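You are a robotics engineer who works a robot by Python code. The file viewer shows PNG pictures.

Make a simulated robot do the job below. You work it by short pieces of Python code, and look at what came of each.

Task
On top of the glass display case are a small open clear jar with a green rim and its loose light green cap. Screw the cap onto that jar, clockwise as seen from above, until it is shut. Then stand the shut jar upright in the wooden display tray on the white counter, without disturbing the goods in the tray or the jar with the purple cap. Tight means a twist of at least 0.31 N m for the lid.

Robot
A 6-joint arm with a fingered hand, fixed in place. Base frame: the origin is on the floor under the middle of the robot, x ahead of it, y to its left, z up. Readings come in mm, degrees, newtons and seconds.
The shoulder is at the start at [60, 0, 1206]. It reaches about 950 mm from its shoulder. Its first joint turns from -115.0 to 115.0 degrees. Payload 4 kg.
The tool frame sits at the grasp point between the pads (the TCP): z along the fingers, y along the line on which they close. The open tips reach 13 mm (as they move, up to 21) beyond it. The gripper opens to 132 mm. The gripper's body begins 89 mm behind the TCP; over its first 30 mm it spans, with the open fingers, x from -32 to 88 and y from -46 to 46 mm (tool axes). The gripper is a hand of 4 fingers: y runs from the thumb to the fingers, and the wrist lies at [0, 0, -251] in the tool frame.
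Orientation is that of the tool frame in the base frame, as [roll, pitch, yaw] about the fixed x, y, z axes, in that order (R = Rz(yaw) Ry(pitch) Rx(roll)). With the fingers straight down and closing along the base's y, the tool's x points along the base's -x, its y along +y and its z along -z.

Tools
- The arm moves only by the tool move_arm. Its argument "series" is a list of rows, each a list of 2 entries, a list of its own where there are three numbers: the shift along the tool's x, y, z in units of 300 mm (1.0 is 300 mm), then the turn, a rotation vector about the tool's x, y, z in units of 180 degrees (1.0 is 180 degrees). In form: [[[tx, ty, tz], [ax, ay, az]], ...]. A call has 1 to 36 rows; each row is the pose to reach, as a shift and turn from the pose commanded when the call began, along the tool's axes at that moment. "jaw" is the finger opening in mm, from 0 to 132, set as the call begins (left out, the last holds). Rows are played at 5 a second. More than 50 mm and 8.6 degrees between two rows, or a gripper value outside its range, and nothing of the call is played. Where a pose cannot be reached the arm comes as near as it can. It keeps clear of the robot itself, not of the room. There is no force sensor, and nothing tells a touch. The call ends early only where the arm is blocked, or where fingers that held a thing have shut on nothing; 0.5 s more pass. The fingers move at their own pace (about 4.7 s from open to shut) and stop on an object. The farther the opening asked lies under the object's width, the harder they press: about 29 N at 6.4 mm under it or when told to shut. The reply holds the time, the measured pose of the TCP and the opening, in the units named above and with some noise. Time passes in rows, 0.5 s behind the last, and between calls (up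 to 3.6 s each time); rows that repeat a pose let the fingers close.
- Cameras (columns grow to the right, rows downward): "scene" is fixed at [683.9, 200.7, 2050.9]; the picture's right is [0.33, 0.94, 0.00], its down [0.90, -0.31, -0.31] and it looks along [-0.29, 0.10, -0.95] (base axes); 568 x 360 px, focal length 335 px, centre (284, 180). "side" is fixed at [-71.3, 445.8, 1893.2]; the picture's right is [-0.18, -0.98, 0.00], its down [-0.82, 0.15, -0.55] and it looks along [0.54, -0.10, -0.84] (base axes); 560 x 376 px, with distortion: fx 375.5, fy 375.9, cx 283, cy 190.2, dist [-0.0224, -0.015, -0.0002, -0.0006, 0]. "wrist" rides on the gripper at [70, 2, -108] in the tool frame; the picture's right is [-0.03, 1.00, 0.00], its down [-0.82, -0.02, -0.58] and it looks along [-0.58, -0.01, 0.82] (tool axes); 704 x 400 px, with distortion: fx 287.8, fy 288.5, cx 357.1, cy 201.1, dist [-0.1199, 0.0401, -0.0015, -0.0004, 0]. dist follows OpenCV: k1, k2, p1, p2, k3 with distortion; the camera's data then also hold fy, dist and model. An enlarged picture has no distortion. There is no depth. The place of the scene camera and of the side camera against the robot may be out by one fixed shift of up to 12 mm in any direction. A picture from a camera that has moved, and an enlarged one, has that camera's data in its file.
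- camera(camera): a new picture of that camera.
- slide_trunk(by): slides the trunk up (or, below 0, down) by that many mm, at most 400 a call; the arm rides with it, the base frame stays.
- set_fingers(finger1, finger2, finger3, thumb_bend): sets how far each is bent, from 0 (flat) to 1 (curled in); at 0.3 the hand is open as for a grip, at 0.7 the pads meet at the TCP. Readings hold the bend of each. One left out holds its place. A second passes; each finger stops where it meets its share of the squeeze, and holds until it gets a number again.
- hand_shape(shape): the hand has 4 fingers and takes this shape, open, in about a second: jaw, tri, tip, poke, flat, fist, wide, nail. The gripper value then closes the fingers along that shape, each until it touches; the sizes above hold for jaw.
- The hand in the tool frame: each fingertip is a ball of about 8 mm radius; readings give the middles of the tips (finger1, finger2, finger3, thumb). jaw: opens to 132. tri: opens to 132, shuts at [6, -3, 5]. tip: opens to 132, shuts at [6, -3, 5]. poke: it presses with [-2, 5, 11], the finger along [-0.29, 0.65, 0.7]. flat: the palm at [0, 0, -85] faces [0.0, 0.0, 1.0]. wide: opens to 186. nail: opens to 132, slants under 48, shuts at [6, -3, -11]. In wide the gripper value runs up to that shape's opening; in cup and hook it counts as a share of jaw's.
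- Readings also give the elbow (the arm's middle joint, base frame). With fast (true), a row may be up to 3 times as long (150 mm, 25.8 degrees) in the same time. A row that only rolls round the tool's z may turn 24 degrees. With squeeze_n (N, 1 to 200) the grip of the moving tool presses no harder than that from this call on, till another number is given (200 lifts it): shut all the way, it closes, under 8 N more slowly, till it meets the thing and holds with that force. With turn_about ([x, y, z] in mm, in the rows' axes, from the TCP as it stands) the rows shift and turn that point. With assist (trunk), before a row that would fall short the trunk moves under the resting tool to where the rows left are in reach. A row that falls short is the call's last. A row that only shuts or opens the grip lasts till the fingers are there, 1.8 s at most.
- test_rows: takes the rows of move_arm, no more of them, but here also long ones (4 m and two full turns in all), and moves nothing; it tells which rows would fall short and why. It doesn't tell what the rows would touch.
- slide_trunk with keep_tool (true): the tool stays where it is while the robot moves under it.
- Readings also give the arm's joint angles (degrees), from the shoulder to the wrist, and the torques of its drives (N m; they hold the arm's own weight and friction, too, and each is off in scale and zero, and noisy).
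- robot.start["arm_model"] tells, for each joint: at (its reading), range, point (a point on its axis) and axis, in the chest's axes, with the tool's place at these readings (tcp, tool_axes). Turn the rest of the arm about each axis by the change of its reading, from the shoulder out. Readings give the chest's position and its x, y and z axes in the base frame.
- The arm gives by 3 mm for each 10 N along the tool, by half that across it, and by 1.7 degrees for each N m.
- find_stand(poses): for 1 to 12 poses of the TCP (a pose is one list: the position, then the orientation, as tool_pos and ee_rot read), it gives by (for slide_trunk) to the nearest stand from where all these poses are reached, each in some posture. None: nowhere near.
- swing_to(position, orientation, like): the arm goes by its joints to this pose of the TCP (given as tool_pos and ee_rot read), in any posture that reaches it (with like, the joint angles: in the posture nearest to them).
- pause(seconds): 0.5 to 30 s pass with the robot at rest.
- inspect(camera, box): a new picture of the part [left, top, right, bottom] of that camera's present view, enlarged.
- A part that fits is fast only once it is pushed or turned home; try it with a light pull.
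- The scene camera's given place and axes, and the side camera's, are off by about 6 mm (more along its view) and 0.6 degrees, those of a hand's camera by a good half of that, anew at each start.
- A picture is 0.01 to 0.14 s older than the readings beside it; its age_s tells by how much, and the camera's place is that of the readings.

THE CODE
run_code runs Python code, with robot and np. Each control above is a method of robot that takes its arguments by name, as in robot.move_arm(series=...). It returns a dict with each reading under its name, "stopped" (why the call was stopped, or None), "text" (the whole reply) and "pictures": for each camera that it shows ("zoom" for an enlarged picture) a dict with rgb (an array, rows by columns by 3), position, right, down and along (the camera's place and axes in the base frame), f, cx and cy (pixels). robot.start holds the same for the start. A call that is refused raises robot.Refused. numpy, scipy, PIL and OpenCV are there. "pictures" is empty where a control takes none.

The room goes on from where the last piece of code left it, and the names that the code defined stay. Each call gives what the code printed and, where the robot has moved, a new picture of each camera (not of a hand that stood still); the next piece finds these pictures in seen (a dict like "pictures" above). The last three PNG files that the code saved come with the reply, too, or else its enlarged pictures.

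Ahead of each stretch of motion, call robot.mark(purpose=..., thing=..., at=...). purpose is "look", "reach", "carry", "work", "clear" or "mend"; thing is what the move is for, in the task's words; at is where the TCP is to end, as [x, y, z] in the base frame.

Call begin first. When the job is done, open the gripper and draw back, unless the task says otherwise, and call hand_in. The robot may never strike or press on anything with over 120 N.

Request:
begin()

```text
The code runs in /workdir/runs/start0.
t: 0.0
tool_pos: [465.4, 59.0, 1318.6]
ee_rot: [-180.0, 0.1, -180.0]
grip_width: 131.9
shape: jaw
bend: [0.3, 0.3, 0.3, 0.3]
fingertips: [[18.8, 73.8, 5.3], [-17.6, 73.7, 4.4], [-17.8, -74.3, 5.2], [18.0, -74.6, 4.9]]
joint angles: [-8.4, 10.5, 0.0, 88.9, 0.0, 80.6, -81.6]
joint torques: [-0.15, -12.26, -0.07, -6.02, -0.06, -0.05, -0.06]
elbow: [165.6, 18.0, 1581.8]
trunk travel left (down, up): [-913.0, 77.0]
chest position: [0.3, 0.8, 1206.1]
chest axes: [[1.0, -0.0002, 0.0], [0.0002, 1.0, 0.0], [0.0, 0.0, 1.0]]
at 0 s; pictures: scene, wrist, side
```

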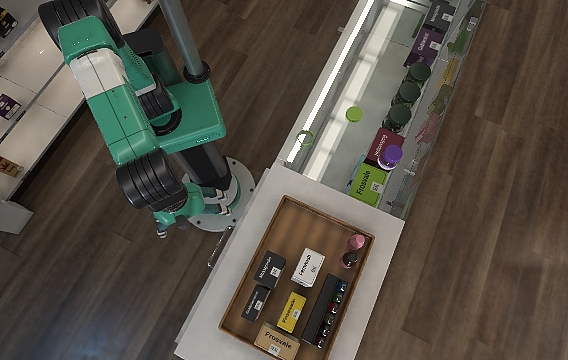

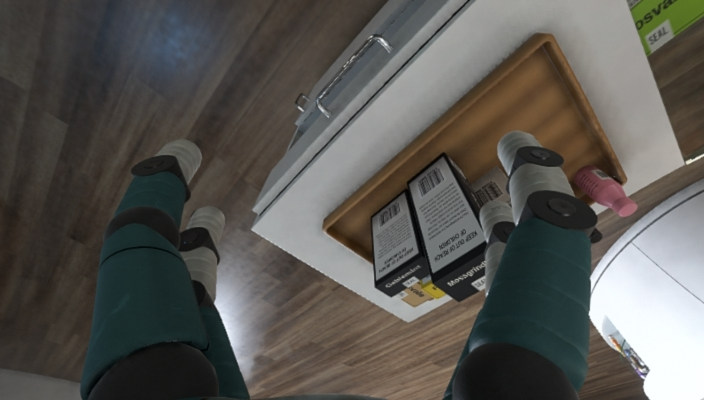

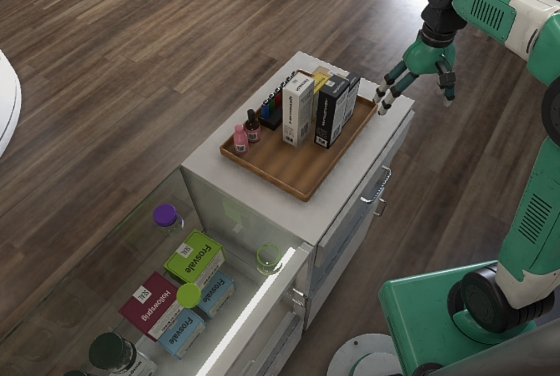

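```python
import numpy as np, cv2
from PIL import Image
print(robot.start.keys())
print(robot.start['arm_model'])
for k,p in robot.start['pictures'].items():
    print(k,{a:b for a,b in p.items() if a!='rgb'})
r1=robot.inspect(camera='scene',box=[280,85,420,185])
r2=robot.inspect(camera='side',box=[140,190,310,320])
r3=robot.inspect(camera='side',box=[200,50,400,220])
for r in (r1,r2,r3):
    print(r['text']); print({a:b for a,b in r['pictures']['zoom'].items() if a!='rgb'}, r['pictures']['zoom']['rgb'].shape)
```

```text
dict_keys(['stopped', 'text', 't', 'tool_pos', 'ee_rot', 'grip_width', 'shape', 'bend', 'fingertips', 'joint angles', 'joint torques', 'elbow', 'trunk travel left (down, up)', 'chest position', 'chest axes', 'pictures', 'arm_model'])
{'at': [-8.4, 10.49, 0.0, 88.87, 0.0, 80.63, -81.57], 'range': [[-112.0, 112.0], [-18.0, 155.0], [0.0, 0.0], [2.0, 147.0], [-164.0, 164.0], [-115.0, 115.0], [-172.0, 172.0]], 'point': [[60.0, 0.0, -100.0], [60.0, 0.0, 0.0], [81.1, 3.1, 115.0], [166.5, 15.7, 376.5], [266.2, 30.4, 397.7], [465.4, 59.9, 364.5], [465.4, 59.9, 294.5]], 'axis': [[0.0, 0.0, -1.0], [-0.1461, 0.9893, 0.0], [0.0, 0.0, 0.0], [-0.1461, 0.9893, 0.0], [0.9761, 0.1441, -0.1626], [-0.1461, 0.9893, 0.0], [0.0001, 0.0, -1.0]], 'slides': [False, False, False, False, False, False, False], 'tcp': [465.5, 59.9, 113.2], 'tool_axes': [[-1.0, 0.0005, -0.0001], [0.0005, 1.0, 0.0], [0.0001, 0.0, -1.0]]}
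scene {'position': array([ 683.9,  200.7, 2050.9]), 'right': array([0.3272, 0.945 , 0.    ]), 'down': array([ 0.8982, -0.311 , -0.3107]), 'along': array([-0.2936,  0.1017, -0.9505]), 'f': 334.9, 'cx': 284.0, 'cy': 180.0, 'age_s': 0.049}
wrist {'position': array([ 395.7,   61.4, 1426.2]), 'right': array([2.680e-02, 9.997e-01, 1.000e-04]), 'down': array([ 0.8157, -0.0219,  0.5781]), 'along': array([ 0.5779, -0.0154, -0.8159]), 'f': 287.8, 'cx': 357.1, 'cy': 201.1, 'fy': 288.5, 'dist': array([-0.1199,  0.0401, -0.0015, -0.0004,  0.    ]), 'model': 'radial', 'age_s': 0.039}
side {'position': array([ -71.3,  445.8, 1893.2]), 'right': array([-0.1831, -0.9831,  0.    ]), 'down': array([-0.8232,  0.1533, -0.5467]), 'along': array([ 0.5374, -0.1001, -0.8374]), 'f': 375.5, 'cx': 283.0, 'cy': 190.2, 'fy': 375.9, 'dist': array([-0.0224, -0.015 , -0.0002, -0.0006,  0.    ]), 'model': 'radial', 'age_s': 0.096}
3.60 times; it has an f, cx and cy of its own
{'position': array([ 683.9,  200.7, 2050.9]), 'right': array([0.3272, 0.945 , 0.    ]), 'down': array([ 0.8982, -0.311 , -0.3107]), 'along': array([-0.2936,  0.1017, -0.9505]), 'f': 1205.7, 'cx': 46.4, 'cy': 342.0, 'age_s': 0.049} (360, 568, 3)
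2.87 times; it has an f, cx and cy of its own
{'position': array([ -71.3,  445.8, 1893.2]), 'right': array([-0.1831, -0.9831,  0.    ]), 'down': array([-0.8232,  0.1533, -0.5467]), 'along': array([ 0.5374, -0.1001, -0.8374]), 'f': 1078.6, 'cx': 447.7, 'cy': 0.4, 'age_s': 0.096} (375, 560, 3)
2.20 times; it has an f, cx and cy of its own
{'position': array([ -71.3,  445.8, 1893.2]), 'right': array([-0.1831, -0.9831,  0.    ]), 'down': array([-0.8232,  0.1533, -0.5467]), 'along': array([ 0.5374, -0.1001, -0.8374]), 'f': 825.3, 'cx': 242.0, 'cy': 309.6, 'age_s': 0.096} (375, 560, 3)
at 0 s; pictures: 002_zoom.png, 003_zoom.png, 004_zoom.png
```

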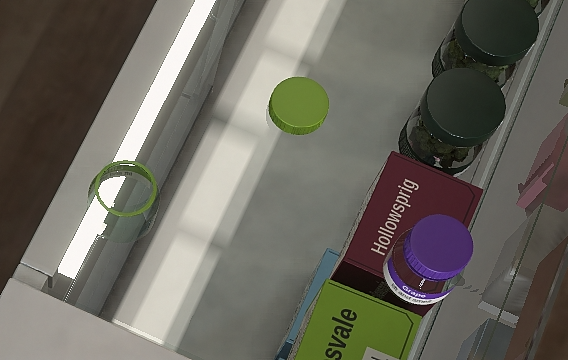

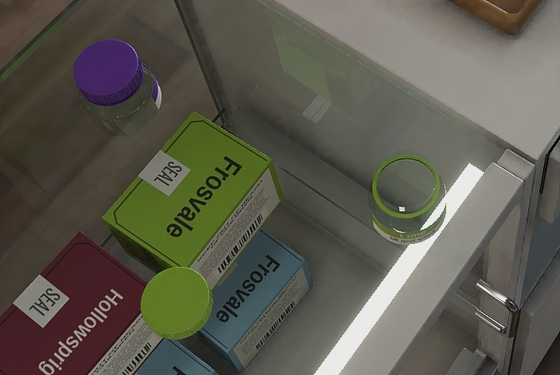

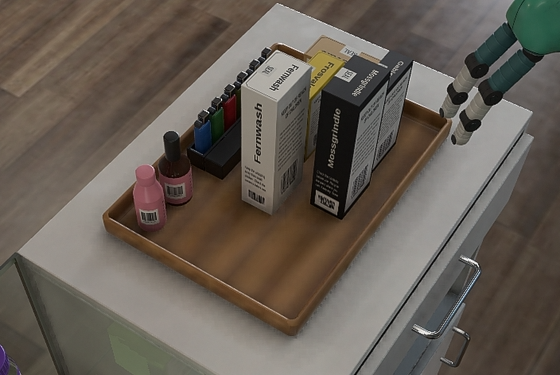

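```python
def zoom(cam,box):
    r=robot.inspect(camera=cam,box=box); return r['pictures']['zoom']
Z={}
Z['sj']=zoom('scene',[284,118,330,158])
Z['sc']=zoom('scene',[334,98,376,130])
Z['dj']=zoom('side',[244,238,294,282])
Z['dc']=zoom('side',[166,276,212,314])
Z['sp']=zoom('scene',[368,138,412,176])
Z['dp']=zoom('side',[142,198,192,242])
for k,p in Z.items(): print(k,p['f'],p['cx'],p['cy'],p['rgb'].shape)
def mont(keys,fn,s=1.5):
    ims=[cv2.resize(Z[k]['rgb'],None,fx=s,fy=s,interpolation=cv2.INTER_CUBIC) for k in keys]
    h=max(i.shape[0] for i in ims)
    Image.fromarray(np.hstack([np.pad(i,((0,h-i.shape[0]),(0,0),(0,0))) for i in ims])).save(fn)
mont(['sj','dj'],'a.png');mont(['sc','dc'],'b.png');mont(['sp','dp'],'c.png')
```

```text
sj 3014.4 77.0 558.0 (360, 568, 3)
sc 3768.0 -514.8 922.5 (360, 568, 3)
dj 3194.6 398.9 -406.2 (375, 560, 3)
dc 3675.9 1203.3 -841.2 (375, 560, 3)
sp 3173.0 -720.2 397.9 (360, 568, 3)
dp 3194.6 1269.1 -66.4 (375, 560, 3)
at 0 s; pictures: a.png, b.png, c.png
```

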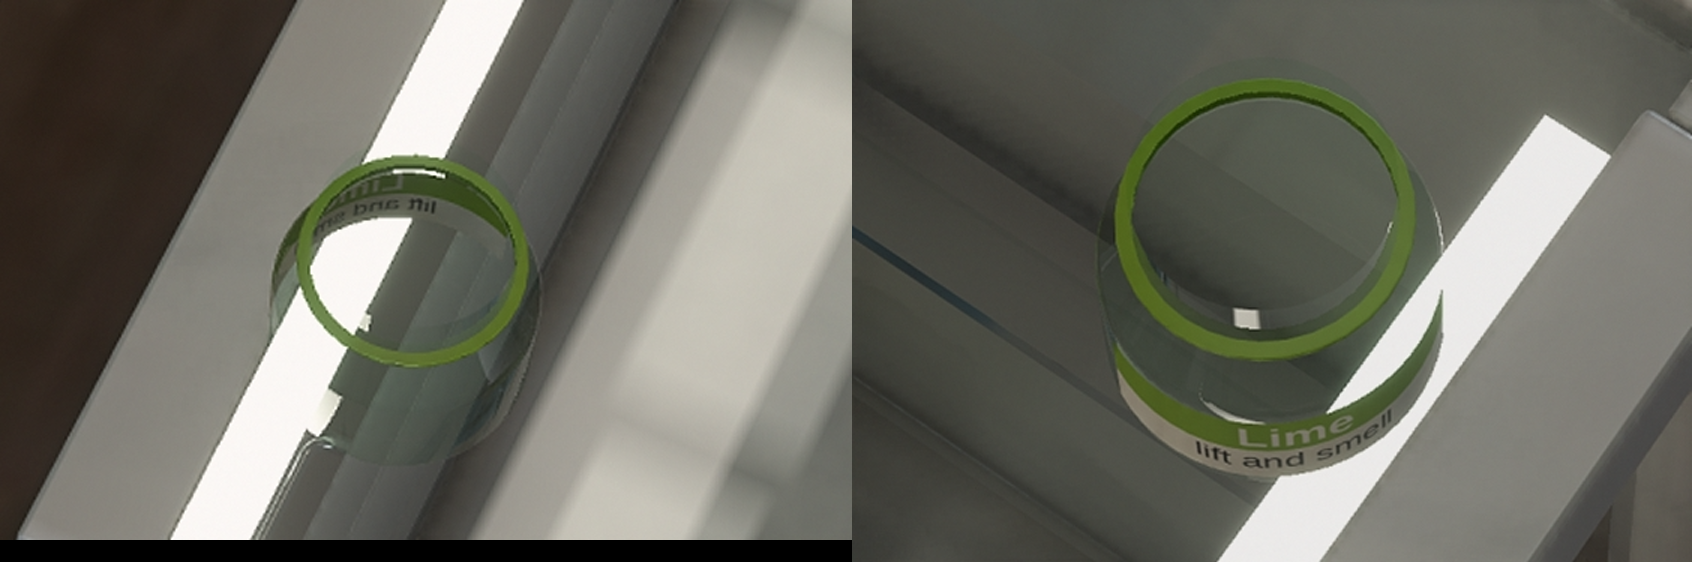

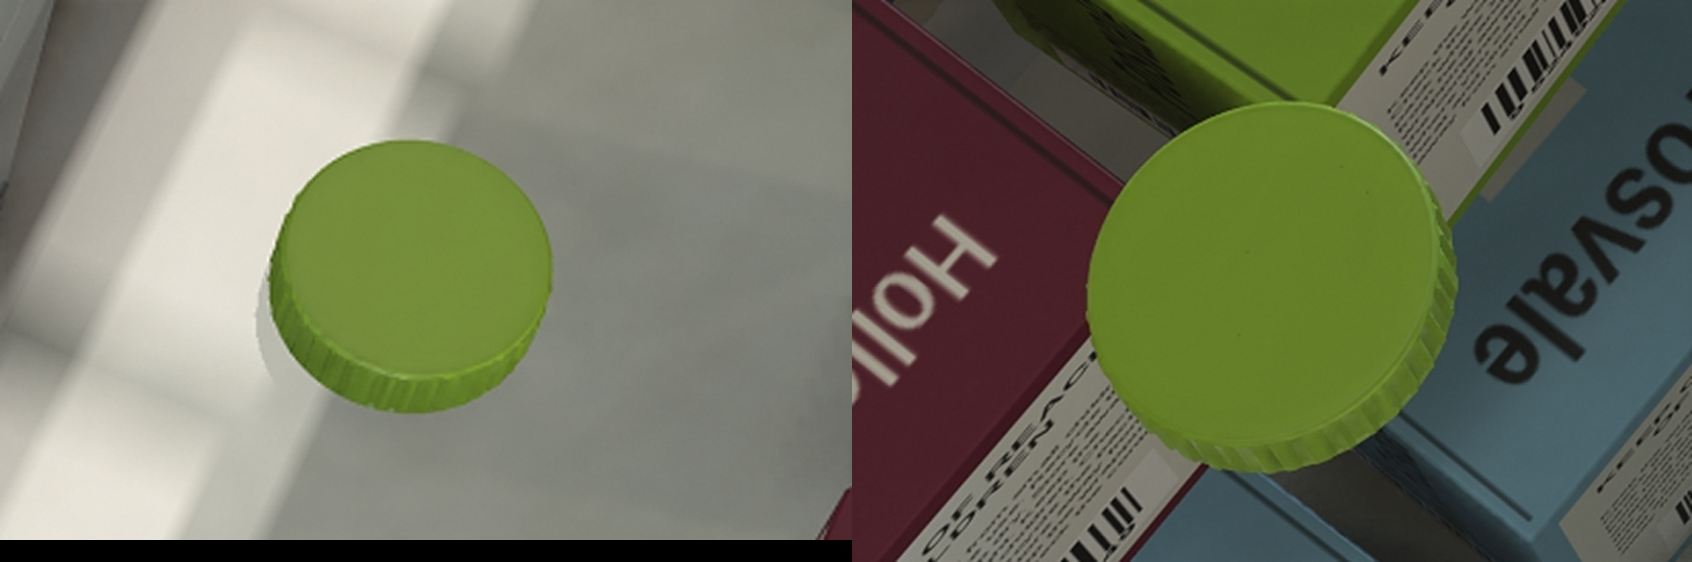

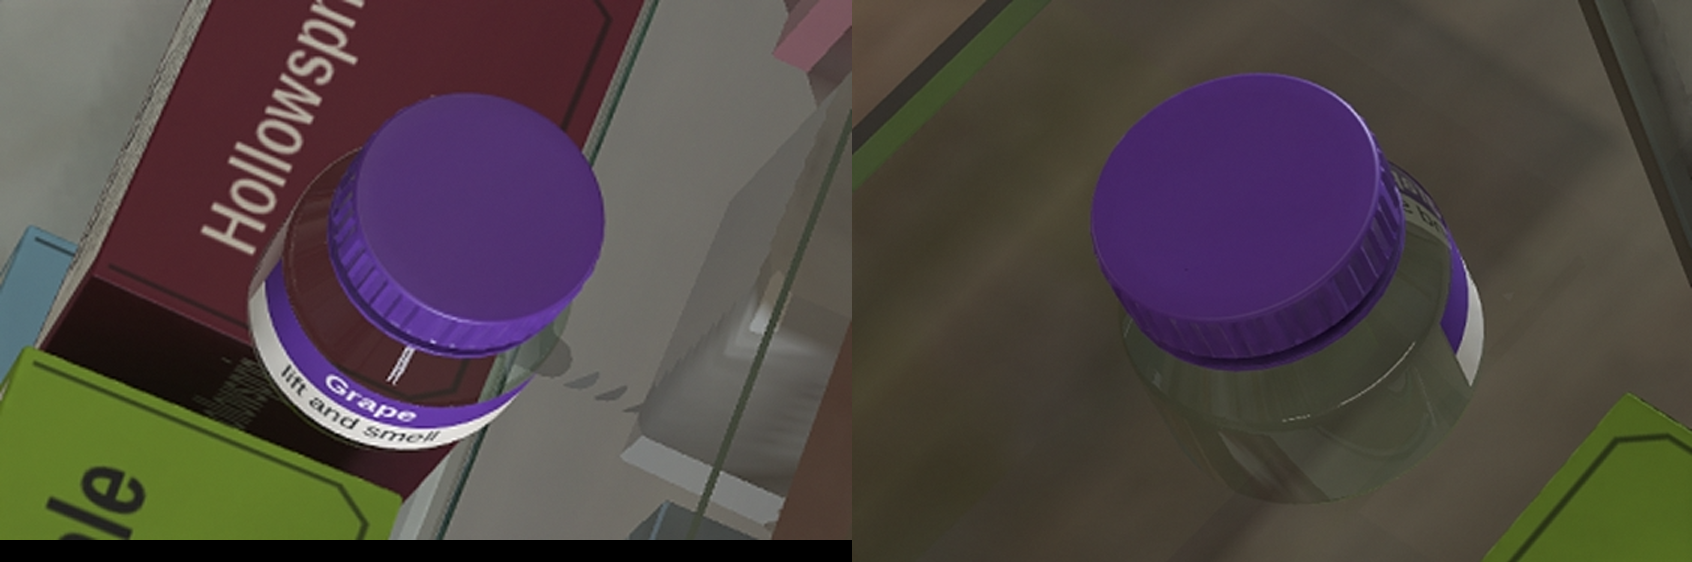

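```python
def ray(p,u,v):
    if 'dist' in p:
        K=np.array([[p['f'],0,p['cx']],[0,p.get('fy',p['f']),p['cy']],[0,0,1]])
        x,y=cv2.undistortPointsIter(np.array([[[u,v]]],float),K,np.array(p['dist']),None,None,(3,100,1e-9))[0,0]
    else:
        x=(u-p['cx'])/p['f']; y=(v-p['cy'])/p.get('fy',p['f'])
    d=np.array(p['right'])*x+np.array(p['down'])*y+np.array(p['along'])
    return np.array(p['position'],float),d/np.linalg.norm(d)
def tri(*rs):
    A=np.zeros((3,3));b=np.zeros(3)
    for o,d in rs:
        M=np.eye(3)-np.outer(d,d);A+=M;b+=M@o
    X=np.linalg.solve(A,b)
    return X.round(1),[round(float(np.linalg.norm(np.cross(X-o,d))),1) for o,d in rs]
def atz(r,z):
    o,d=r;return o+d*(z-o[2])/d[2]
def proj(p,X):
    X=np.atleast_2d(X)-p['position']
    x=X@p['right']/(X@p['along']);y=X@p['down']/(X@p['along'])
    if 'dist' in p:
        k1,k2,p1,p2,k3=p['dist'];r2=x*x+y*y;g=1+k1*r2+k2*r2**2+k3*r2**3
        x,y=x*g+2*p1*x*y+p2*(r2+2*x*x),y*g+p1*(r2+2*y*y)+2*p2*x*y
    return np.stack([p['cx']+p['f']*x,p['cy']+p.get('fy',p['f'])*y],1)
print('rim',tri(ray(Z['sj'],413/1.5,260/1.5),ray(Z['dj'],(1265-852)/1.5,217/1.5)))
print('cap',tri(ray(Z['sc'],417/1.5,259/1.5),ray(Z['dc'],(1264-852)/1.5,273/1.5)))
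print('purple',tri(ray(Z['sp'],481/1.5,208/1.5),ray(Z['dp'],(1237-852)/1.5,197/1.5)))
Z['st']=zoom('scene',[240,150,420,290])
Z['dt']=zoom('side',[170,90,370,260])
mont(['st','dt'],'a.png',1.6)
```

```text
rim (array([ 275.9,  415.3, 1089.9]), [0.2, 0.2])
cap (array([ 230.2,  608.2, 1051.7]), [0.0, 0.0])
purple (array([ 419.3,  645.4, 1108.5]), [0.6, 0.6])
at 0 s; pictures: a.png
```

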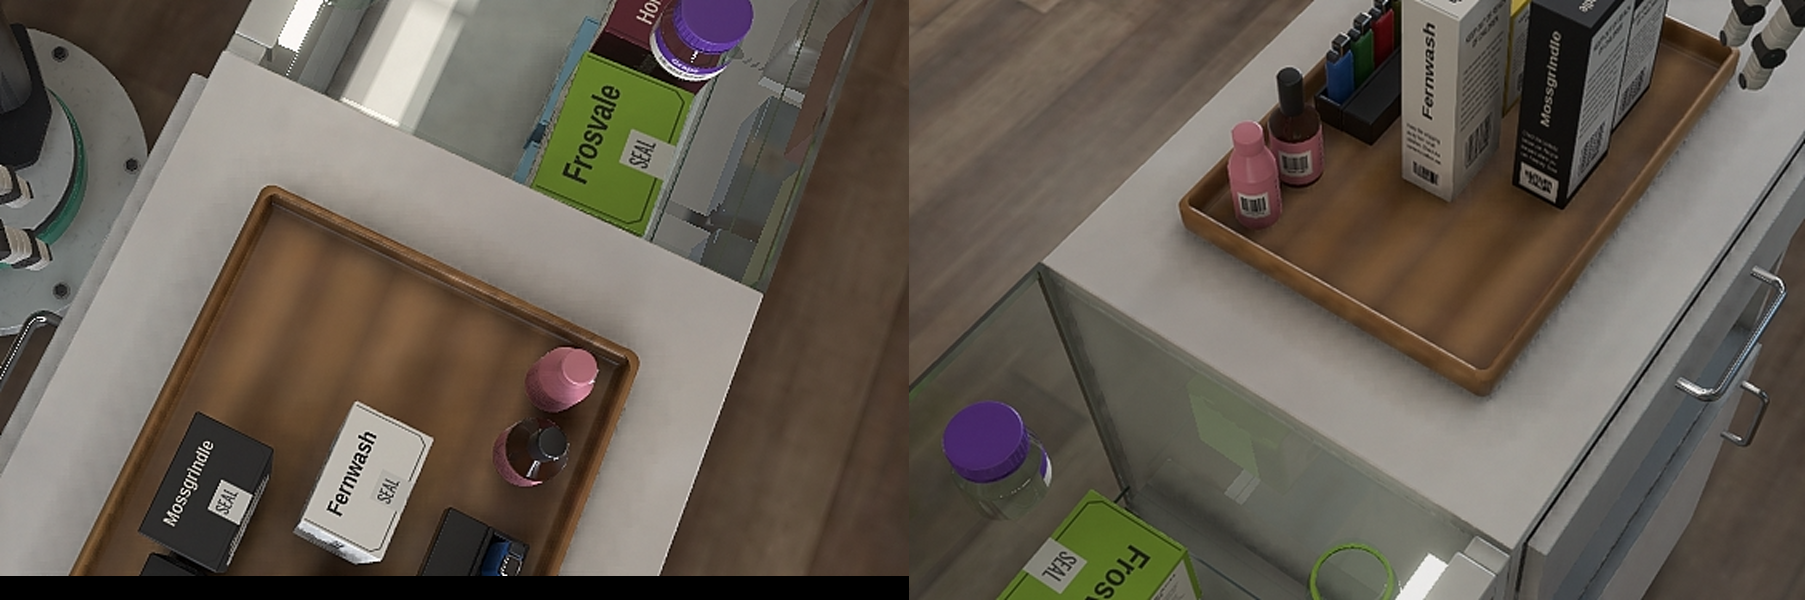

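```python
s=1.6;W=909
def T2(a,b,ka='st',kb='dt'): return tri(ray(Z[ka],a[0]/s,a[1]/s),ray(Z[kb],(b[0]-W)/s,b[1]/s))
print('counter far corner',T2((762,294),(1043,263)))
print('counter near corner',T2((224,51),(1517,549)))
print('tray rim near',T2((270,190),(1484,378)))
print('tray rim far',T2((633,358),(1184,207)))
print('pink top',T2((580,367),(1247,131)))
print('dark top',T2((553,441),(1290,75)))
Z['sh']=zoom('scene',[140,170,250,250])
Z['dh']=zoom('side',[365,40,475,125])
mont(['sh','dh'],'a.png',1.6)
w=robot.camera(camera='wrist'); print(w['text']); w0=w['pictures']['wrist']
Image.fromarray(cv2.resize(w0['rgb'],None,fx=2,fy=2,interpolation=cv2.INTER_CUBIC)).save('b.png')
```

```text
counter far corner (array([ 617.8,  613.9, 1037.4]), [0.7, 0.7])
counter near corner (array([ 302.8,  296.3, 1036.9]), [2.0, 2.0])
tray rim near (array([ 429.2,  292.1, 1063.9]), [0.6, 0.6])
tray rim far (array([ 631.3,  495.1, 1065.7]), [1.1, 1.1])
pink top (array([ 629.6,  436.4, 1144.7]), [1.0, 1.0])
dark top (array([ 667.6,  397.7, 1159.1]), [1.5, 1.5])
taken
at 0 s; pictures: a.png, b.png
```

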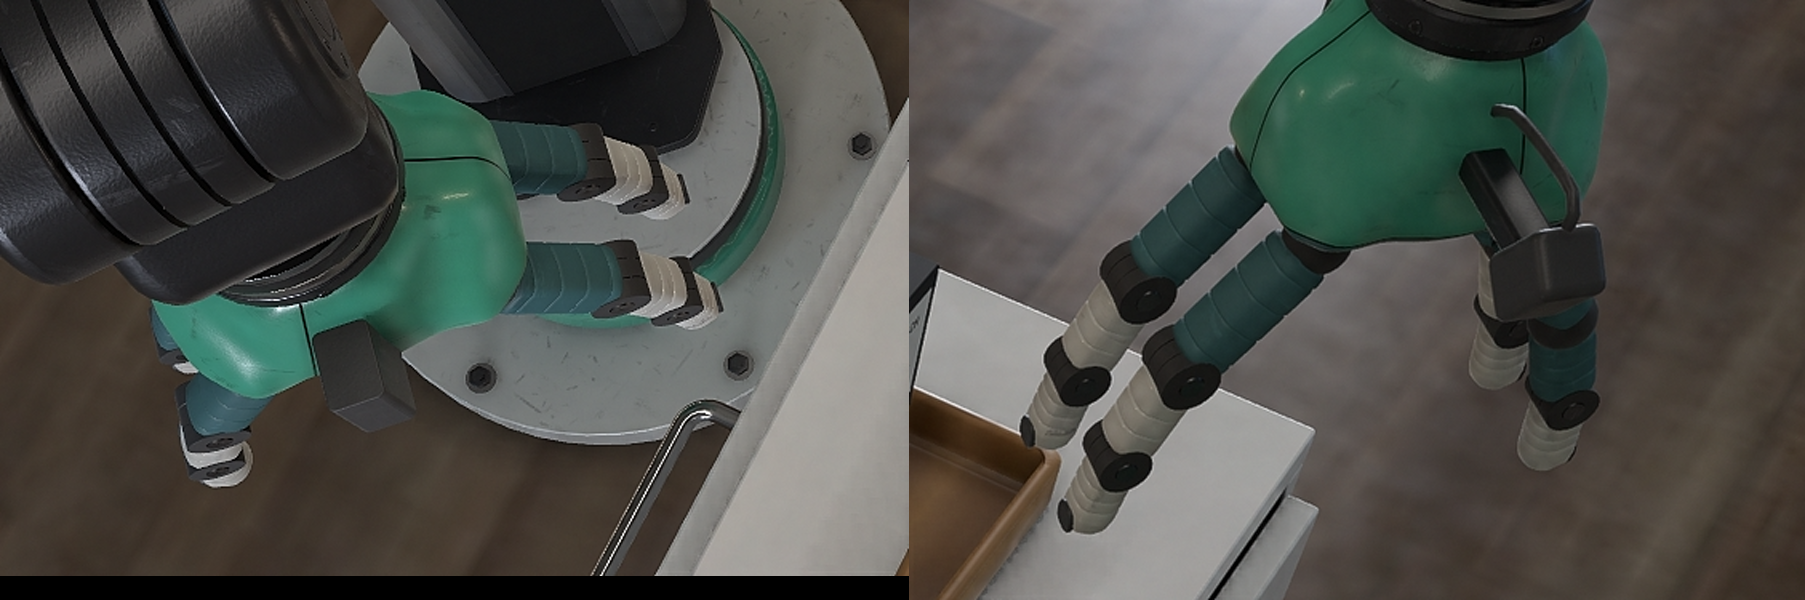

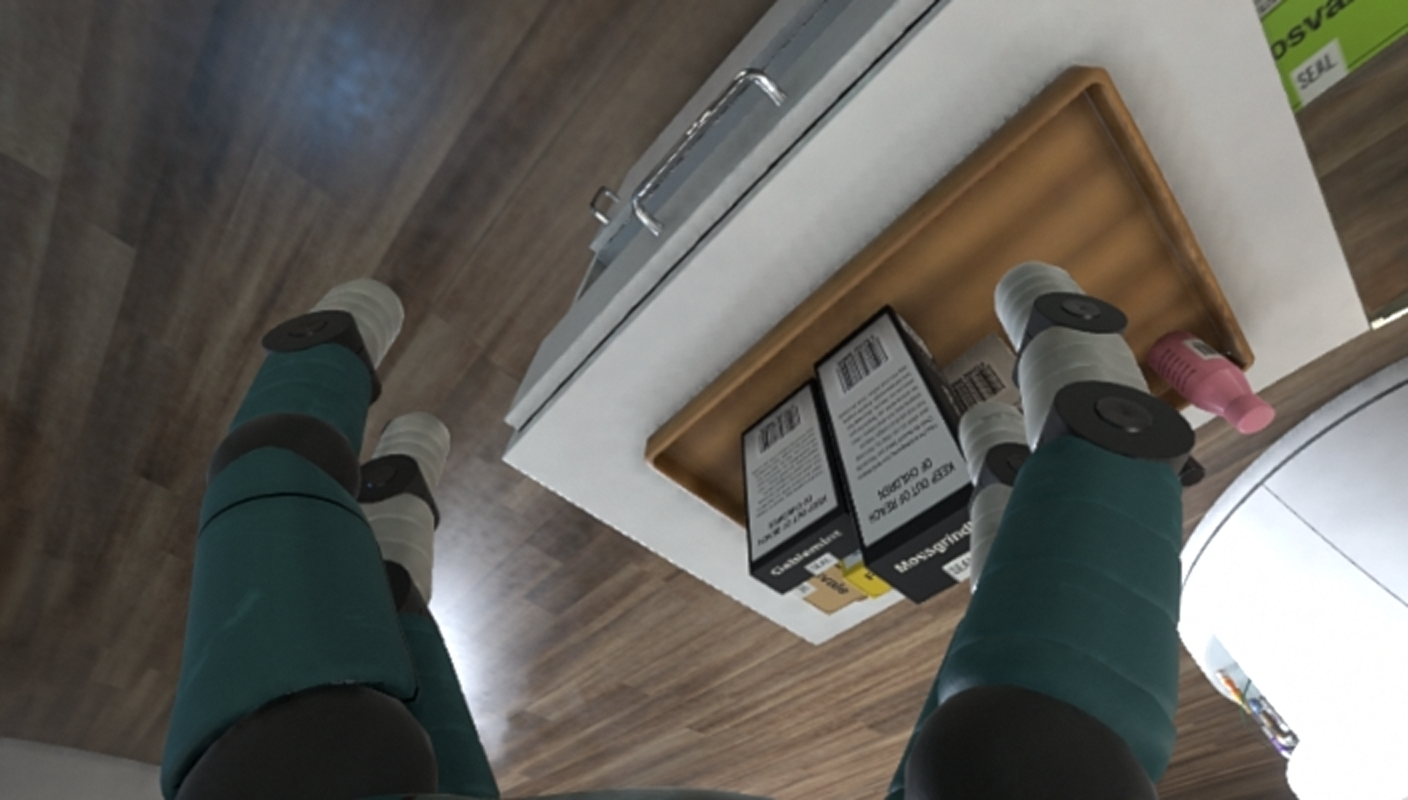

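```python
from scipy.spatial.transform import Rotation as Rot
def Rof(e): return Rot.from_euler('xyz',e,degrees=True).as_matrix()
st=robot.start
P0=np.array(st['tool_pos']);R0=Rof(st['ee_rot'])
tipsT=np.array([[18,74,5],[-18,74,5],[-18,-74,5],[18,-74,5.]])
tips=P0+tipsT@R0.T
def over(p,pts,rad=8,s=2,col=(255,0,0)):
    im=cv2.resize(p['rgb'],None,fx=s,fy=s,interpolation=cv2.INTER_CUBIC)
    for X in pts:
        u=proj(p,X)[0]*s; r=p['f']*rad/((X-p['position'])@p['along'])*s
        cv2.circle(im,(int(u[0]),int(u[1])),int(r),col,1);cv2.circle(im,(int(u[0]),int(u[1])),1,col,-1)
    return im
Image.fromarray(over(Z['sh'],tips)).save('a.png')
Image.fromarray(over(Z['dh'],tips)).save('b.png')
pts=[[617.8,613.9,1037.4],[429.2,292.1,1063.9],[631.3,495.1,1065.7],[629.6,436.4,1144.7]]
Image.fromarray(over(w0,list(tips)+[np.array(x) for x in pts])).save('c.png')
print(w.keys())
```

```text
dict_keys(['stopped', 'text', 'taken', 'pictures'])
at 0 s; pictures: a.png, b.png, c.png
```

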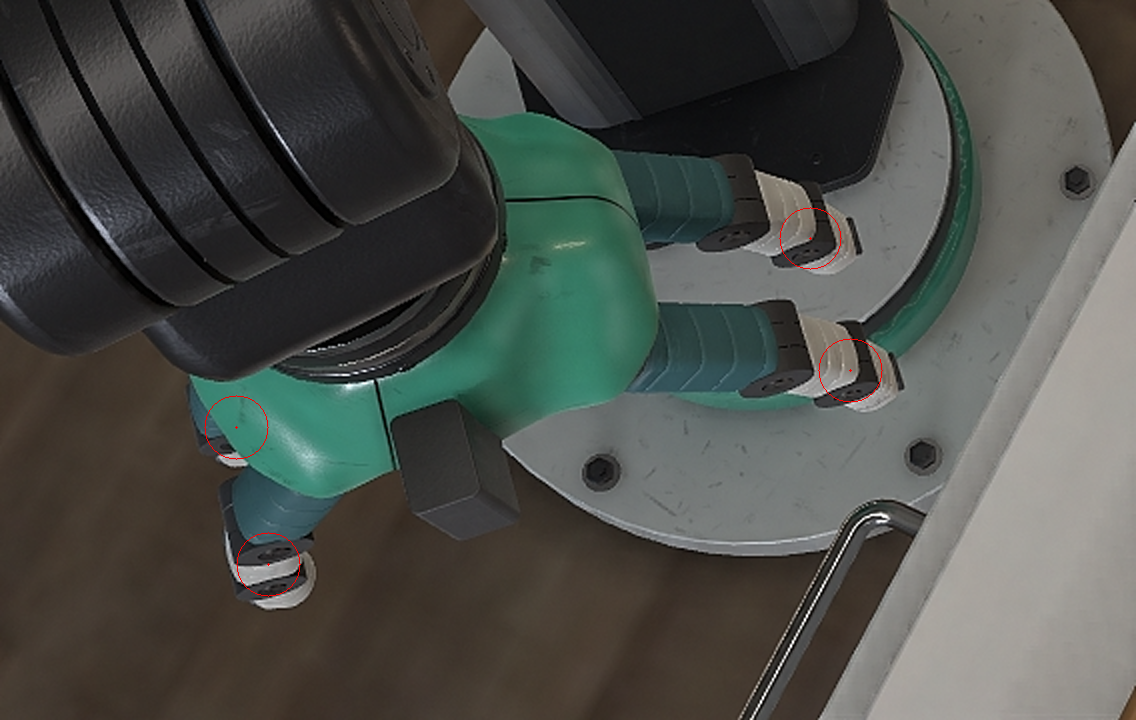

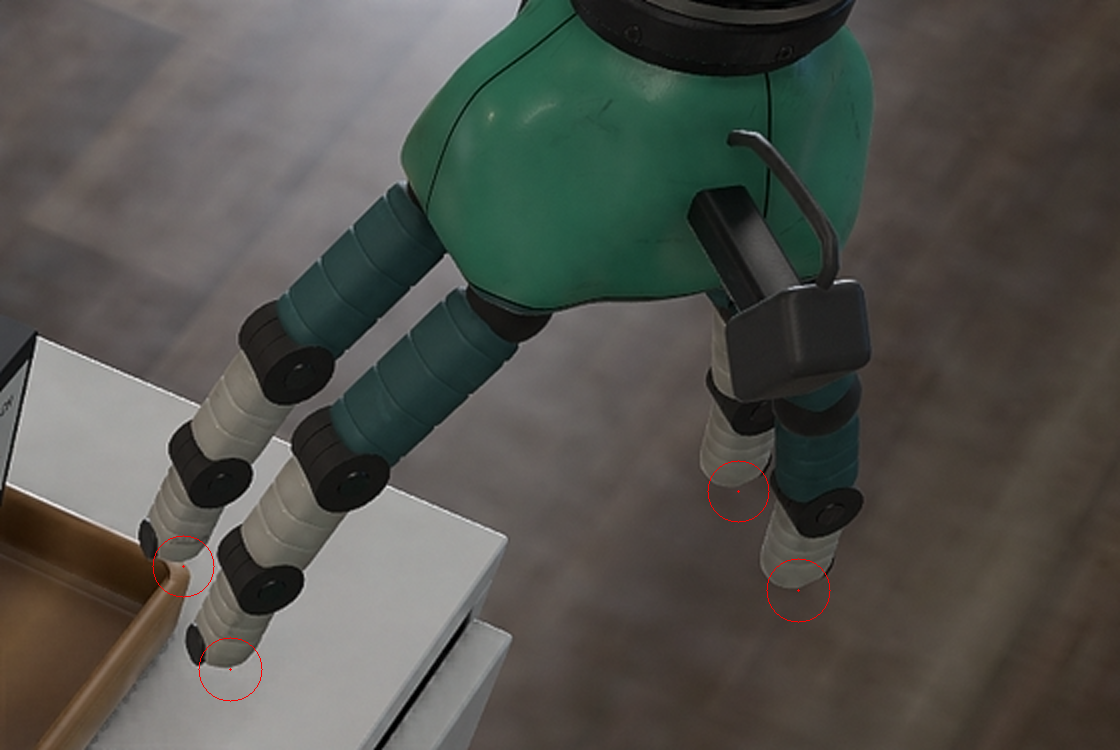

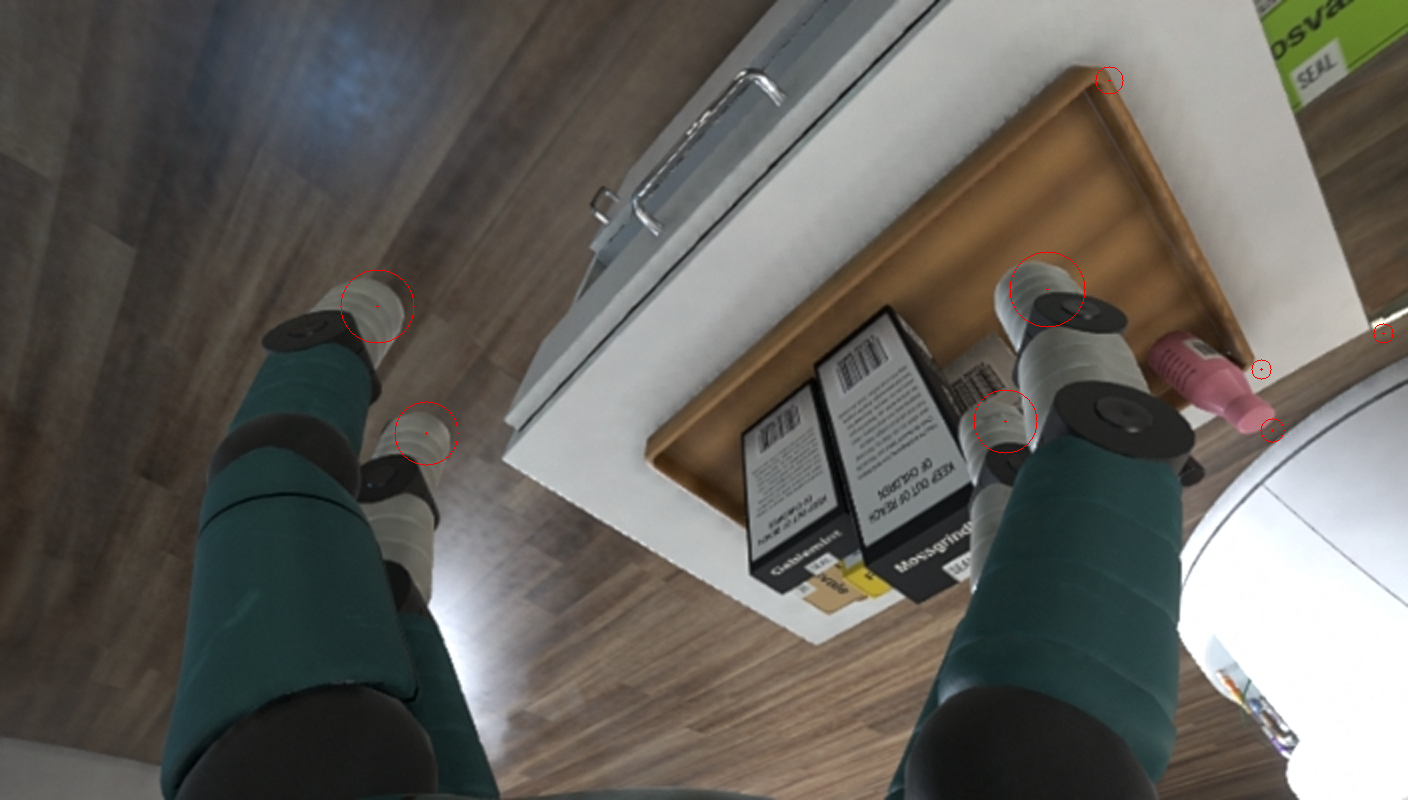

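```python
Z['w0a']=zoom('wrist',[230,120,540,330])
Z['w0b']=zoom('wrist',[440,10,704,230])
Z['w0l']=zoom('wrist',[120,125,280,250])
Z['w0r']=zoom('wrist',[440,120,600,245])
Z['sb']=zoom('scene',[160,230,360,360])
Z['db']=zoom('side',[270,45,420,160])
print({a:b for a,b in Z['w0a'].items() if a!='rgb'},Z['w0a']['rgb'].shape)
mont(['w0a'],'a.png',2);mont(['w0l','w0r'],'b.png',1.25);mont(['sb','db'],'c.png',1.6)
```

```text
{'position': array([ 395.7,   61.4, 1426.2]), 'right': array([2.680e-02, 9.997e-01, 1.000e-04]), 'down': array([ 0.8157, -0.0219,  0.5781]), 'along': array([ 0.5779, -0.0154, -0.8159]), 'f': 511.6, 'cx': 296.1, 'cy': 151.3, 'age_s': 0.039} (397, 704, 3)
at 0 s; pictures: a.png, b.png, c.png
```

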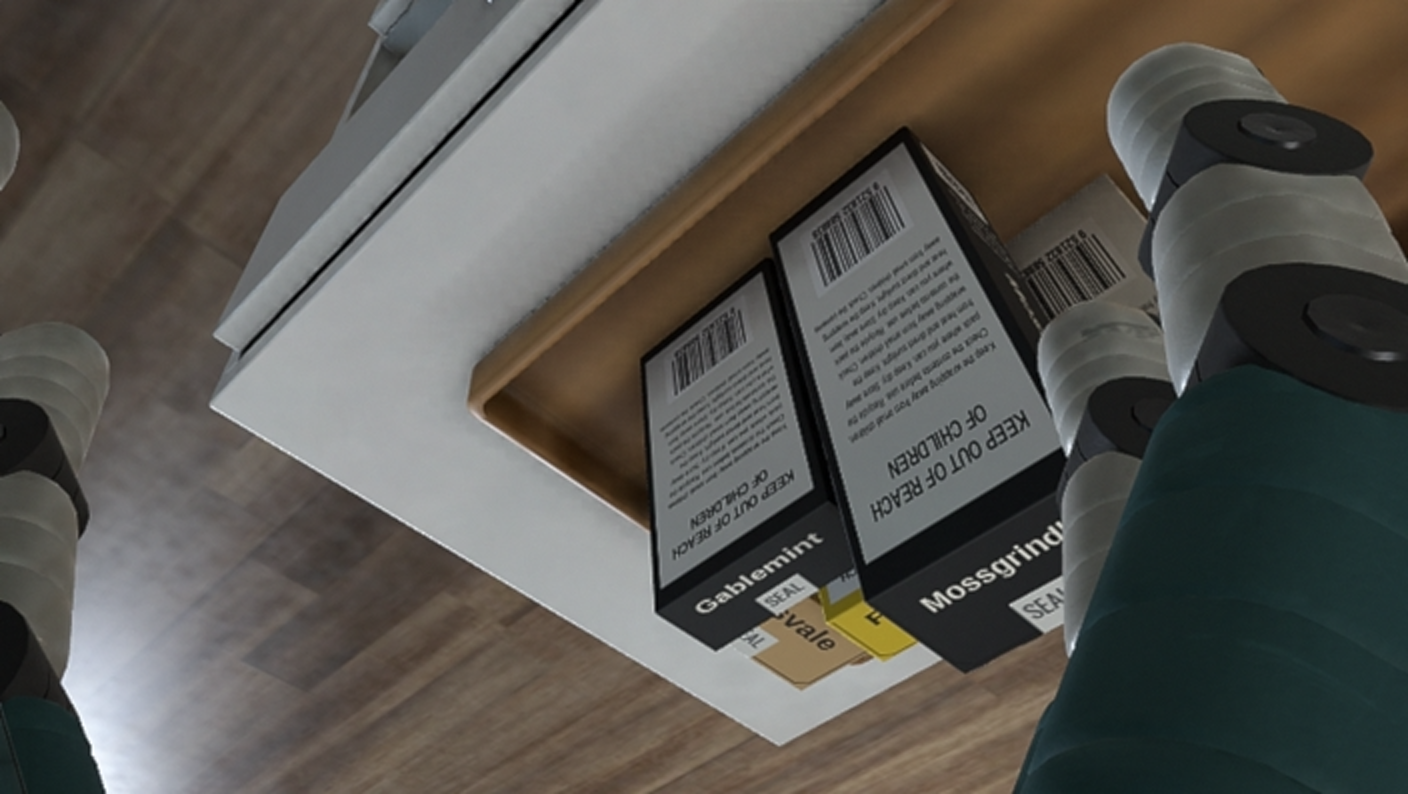

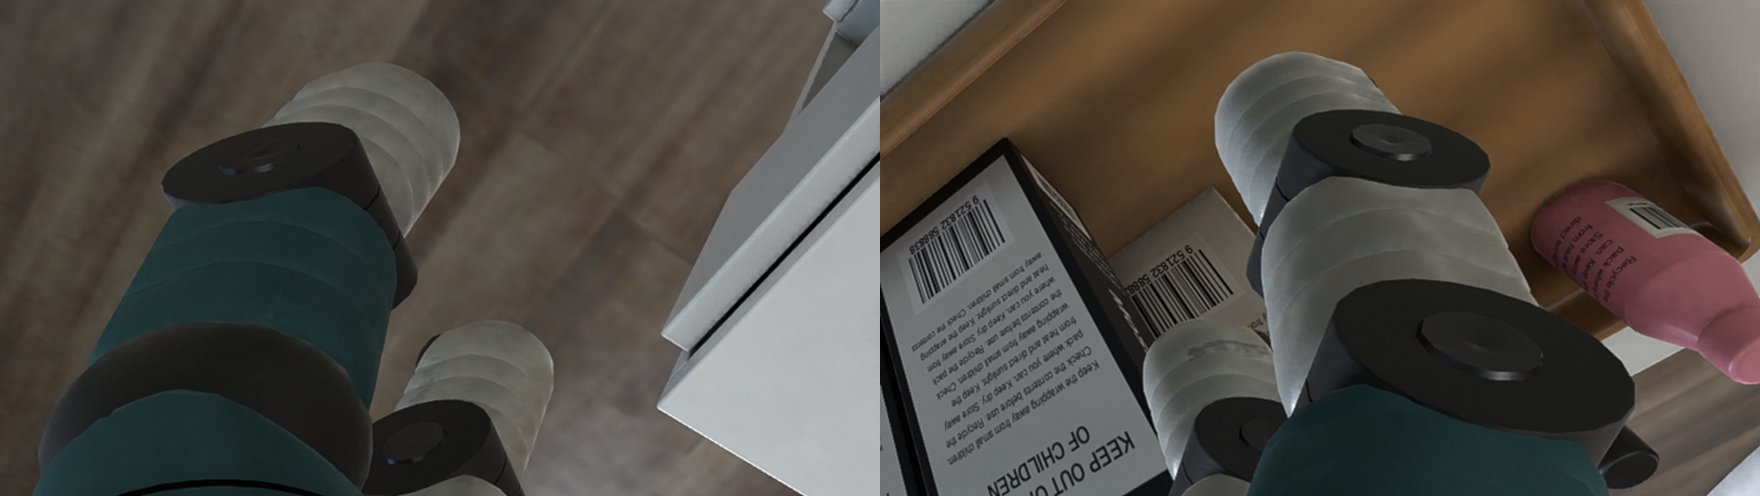

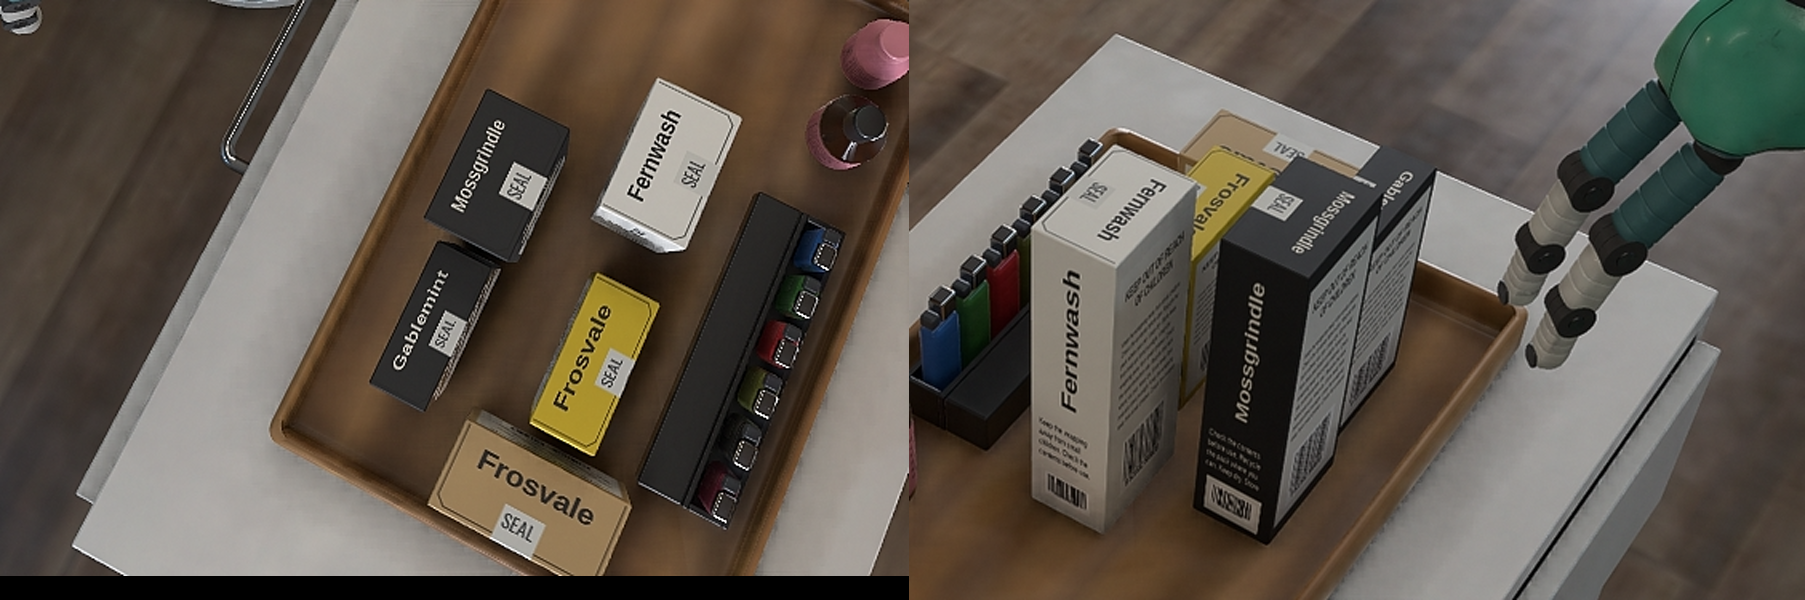

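```python
from scipy.optimize import least_squares
Z['w0']=w0
def camof(k): return {'s':0,'d':1,'w':2}[k[0]]
def corr(k,c):
    p=dict(Z[k]) if isinstance(k,str) else None
    i=camof(k); v=c[6*i:6*i+6]
    A=np.stack([p['right'],p['down'],p['along']],1)
    p['position']=p['position']+A@v[:3]+(c[18:21] if i<2 else 0)
    A2=A@Rot.from_rotvec(np.radians(v[3:])).as_matrix()
    p['right'],p['down'],p['along']=A2.T
    return p
OBS=[] # name,key,u,v,sigma
def ob(n,k,u,v,s=1,x0=0,sig=1.0): OBS.append((n,k,(u-x0)/s,v/s,sig))
ob('cFar','st',762,294,1.6);ob('cFar','dt',1043,263,1.6,909);ob('cFar','w0',1370,328,2)
ob('cNear','st',224,51,1.6,sig=2);ob('cNear','dt',1517,549,1.6,909,sig=2)
ob('trN','st',270,190,1.6,sig=2);ob('trN','dt',1484,378,1.6,909,sig=2);ob('trN','w0',1098,76,2,sig=1.5)
ob('trF','st',633,358,1.6,sig=2);ob('trF','dt',1184,207,1.6,909,sig=2);ob('trF','w0',1250,363,2,sig=1.5)
ob('pink','st',580,367,1.6);ob('pink','dt',1247,131,1.6,909);ob('pink','w0',1258,420,2)
ob('cR','sb',73,548,1.6);ob('cR','db',1718,290,1.6,909);ob('cR','w0a',209,406,2);ob('cR','dh',507,535,2)
ob('cRF','db',1117,34,1.6,909);ob('cRF','w0a',780,746,2)
ob('gab','sb',370,381,1.6);ob('gab','db',1436,170,1.6,909);ob('gab','w0a',656,612,2)
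ob('mosB','db',1269,545,1.6,909);ob('mosB','w0a',906,126,2);ob('mosB','dt',1563,209,1.6,909)
ob('ferB','db',1104,535,1.6,909);ob('ferB','w0a',1106,174,2)
ob('mosT1','sb',424,217,1.6);ob('mosT1','db',1380,198,1.6,909,sig=2);ob('mosT1','w0a',865,600,2)
ob('mosT2','sb',487,89,1.6);ob('mosT2','db',1305,279,1.6,909)
ob('mosT3','sb',569,126,1.6);ob('mosT3','db',1220,241,1.6,909)
ob('mosT4','sb',508,261,1.6);ob('mosT4','w0a',966,673,2)
ob('ferT1','sb',659,78,1.6);ob('ferT1','db',1116,267,1.6,909)
ob('ferT2','sb',742,114,1.6);ob('ferT2','db',1031,228,1.6,909)
ob('ring','sj',413,260,1.5,sig=3);ob('ring','dj',1265,218,1.5,852,sig=3)
ob('cap','sc',417,259,1.5,sig=3);ob('cap','dc',1264,273,1.5,852,sig=3)
ob('purple','sp',481,208,1.5,sig=3);ob('purple','dp',1237,197,1.5,852,sig=3)
KN={}
Pc=np.array([465.5,59.5,1319.0])
for i in range(4): KN['t%d'%i]=Pc+Rof([180,0,180])@tipsT[i]
ob('t0','dh',227,634,2,sig=2.5);ob('t1','dh',178,530,2,sig=2.5);ob('t2','dh',733,454,2,sig=2.5);ob('t3','dh',794,555,2,sig=2.5)
ob('t0','sh',825,243,2,sig=2.5);ob('t1','sh',866,380,2,sig=2.5);ob('t2','sh',283,577,2,sig=2.5)
ob('t3','w0l',384,135,1.25,sig=6);ob('t2','w0l',491,380,1.25,sig=6);ob('t0','w0r',1293,124,1.25,880,sig=6);ob('t1','w0r',1207,380,1.25,880,sig=6)
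prior=np.array([4,4,7,.4,.4,.4]*2+[2.2,2.2,3.5,.25,.25,.25]+[6,6,6])
def BA(verbose=True):
    names=sorted({o[0] for o in OBS if o[0] not in KN})
    X0=[tri(*[ray(Z[o[1]],o[2],o[3]) for o in OBS if o[0]==n])[0] for n in names]
    def res(x):
        c=x[:21];X=dict(zip(names,x[21:].reshape(-1,3)));X.update(KN)
        cams={k:corr(k,c) for k in {o[1] for o in OBS}}
        return np.concatenate([(proj(cams[k],X[n])[0]-[u,v])/sg for n,k,u,v,sg in OBS]+[c/prior])
    s=least_squares(res,np.r_[np.zeros(21),np.ravel(X0)],loss='soft_l1',f_scale=1.5)
    sd=np.sqrt(np.diag(np.linalg.inv(s.jac.T@s.jac)))
    X=dict(zip(names,s.x[21:].reshape(-1,3)))
    if verbose:
        print(s.x[:21].round(2));
        for i,n in enumerate(names): print(n,X[n].round(1),sd[21+3*i:24+3*i].round(1))
        r=s.fun[:2*len(OBS)].reshape(-1,2)
        print([(o[0],o[1],rr.round(1).tolist()) for o,rr in zip(OBS,r) if np.abs(rr).max()>1.2])
    return s.x[:21],X
np.set_printoptions(suppress=True,linewidth=160)
C,X=BA()
```

```text
[-1.87  1.1   0.33  0.11  0.11  0.17 -0.67  1.78 -1.44 -0.23 -0.09  0.05  3.55 -2.09 -0.89  0.   -0.03 -0.11 -2.77 -2.44 -2.27]
cFar [ 614.5  615.3 1026.9] [2.3 3.6 3.5]
cNear [ 296.7  295.5 1028.3] [2.3 2.5 5.3]
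cR [ 738.  -142.6 1025.9] [2.7 2.1 3.7]
cRF [1051.3  176.5 1028.3] [6.4 2.2 5. ]
cap [ 224.3  609.9 1042.9] [2.2 3.4 4.1]
ferB [ 606.4  278.1 1037.7] [1.9 1.7 3. ]
ferT1 [ 607.7  278.2 1237. ] [1.4 1.4 1.7]
ferT2 [ 640.3  313.5 1238.3] [1.5 1.6 1.8]
gab [ 702.9   80.2 1185.3] [1.8 0.9 2. ]
mosB [ 581.   188.9 1039.4] [1.8 1.3 2.9]
mosT1 [ 634.7  137.1 1235.1] [1.4 0.8 1.5]
mosT2 [ 583.   190.2 1236.7] [1.2 1.1 1.6]
mosT3 [ 615.7  224.6 1237. ] [1.4 1.2 1.7]
mosT4 [ 669.8  172.  1235.6] [1.5 1.  1.6]
pink [ 626.1  436.2 1134.4] [1.8 2.3 2.5]
purple [ 414.9  647.  1099.5] [2.  3.4 3.3]
ring [ 269.9  415.4 1081.4] [1.7 2.1 3.3]
trF [ 628.1  495.4 1055.5] [2.5 3.3 3.9]
trN [ 424.6  291.4 1055.6] [1.6 2.1 3.7]
[]
at 0 s; pictures: none, as the robot has not moved
```

```python
cmdP=np.array([465.5,59.7,1319.0]); cmdYaw=180.0
def Ry(yaw): return Rof([180,0,yaw])
LOG=[]
def mkrows(path):
    R=Ry(cmdYaw); rows=[]
    for p in path:
        t=R.T@(np.array(p[:3])-cmdP)/300
        rows.append([[float(a) for a in t],[0.0,0.0,float(-(p[3]-cmdYaw)/180)]])
    return rows
def play(path,**kw):
    global cmdP,cmdYaw
    r=robot.move_arm(series=mkrows(path),**kw)
    cmdP=np.array(path[-1][:3],float);cmdYaw=float(path[-1][3])
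    LOG.append((cmdP.copy(),cmdYaw,{k:v for k,v in r.items() if k!='pictures'}))
    print('cmd',cmdP.round(1),round(cmdYaw,1),'stopped',r['stopped'])
    for k in ('t','tool_pos','ee_rot','grip_width','bend','fingertips','joint angles','joint torques','chest position'): print(' ',k,r.get(k))
    return r
def cur(): return np.r_[cmdP,cmdYaw]
def prof(n,a=0.3):
    t=np.linspace(0,1,2001);v=np.minimum(1,np.minimum(t,1-t)/a);v=np.sin(v*np.pi/2)
    s=np.cumsum(v);s/=s[-1]
    return np.interp(np.arange(1,n+1)/n,t,s)
def bez(ctrl,n,a=0.3):
    from math import comb
    c=np.array([cur()]+[np.array(x,float) for x in ctrl]);m=len(c)-1
    t=np.linspace(0,1,1001)
    B=sum(comb(m,i)*((1-t)**(m-i)*t**i)[:,None]*c[i] for i in range(m+1))
    d=np.diff(B,axis=0);L=np.r_[0,np.cumsum(np.sqrt((d[:,:3]**2).sum(1)+(d[:,3]*5.8)**2))];L/=L[-1]
    s=prof(n,a);path=np.stack([np.interp(s,L,B[:,j]) for j in range(4)],1)
    dd=np.diff(np.vstack([cur(),path]),axis=0)
    print('max step',np.linalg.norm(dd[:,:3],axis=1).max().round(1),np.abs(dd[:,3]).max().round(1))
    return path
path=bez([[300,430,1270,278],[224.3,610,1125,324]],22,0.25)
print(robot.test_rows(series=mkrows(path))['text'])
print(robot.find_stand(poses=[[224,610,1048,180,0,-36],[270,415,1110,180,0,-39],[270,415,1100,180,0,0],[521,300,1110,180,0,135],[521,300,1200,180,0,135]])['text'])
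```

```text
max step 36.6 8.1
every row is in reach
fingertips at the last pose, as now bent (base frame): [[196.0, 540.0, 1121.0], [166.0, 561.0, 1121.0], [254.0, 681.0, 1121.0], [283.0, 660.0, 1121.0]]
by: 0.0
at 0 s; pictures: scene, wrist, side
```

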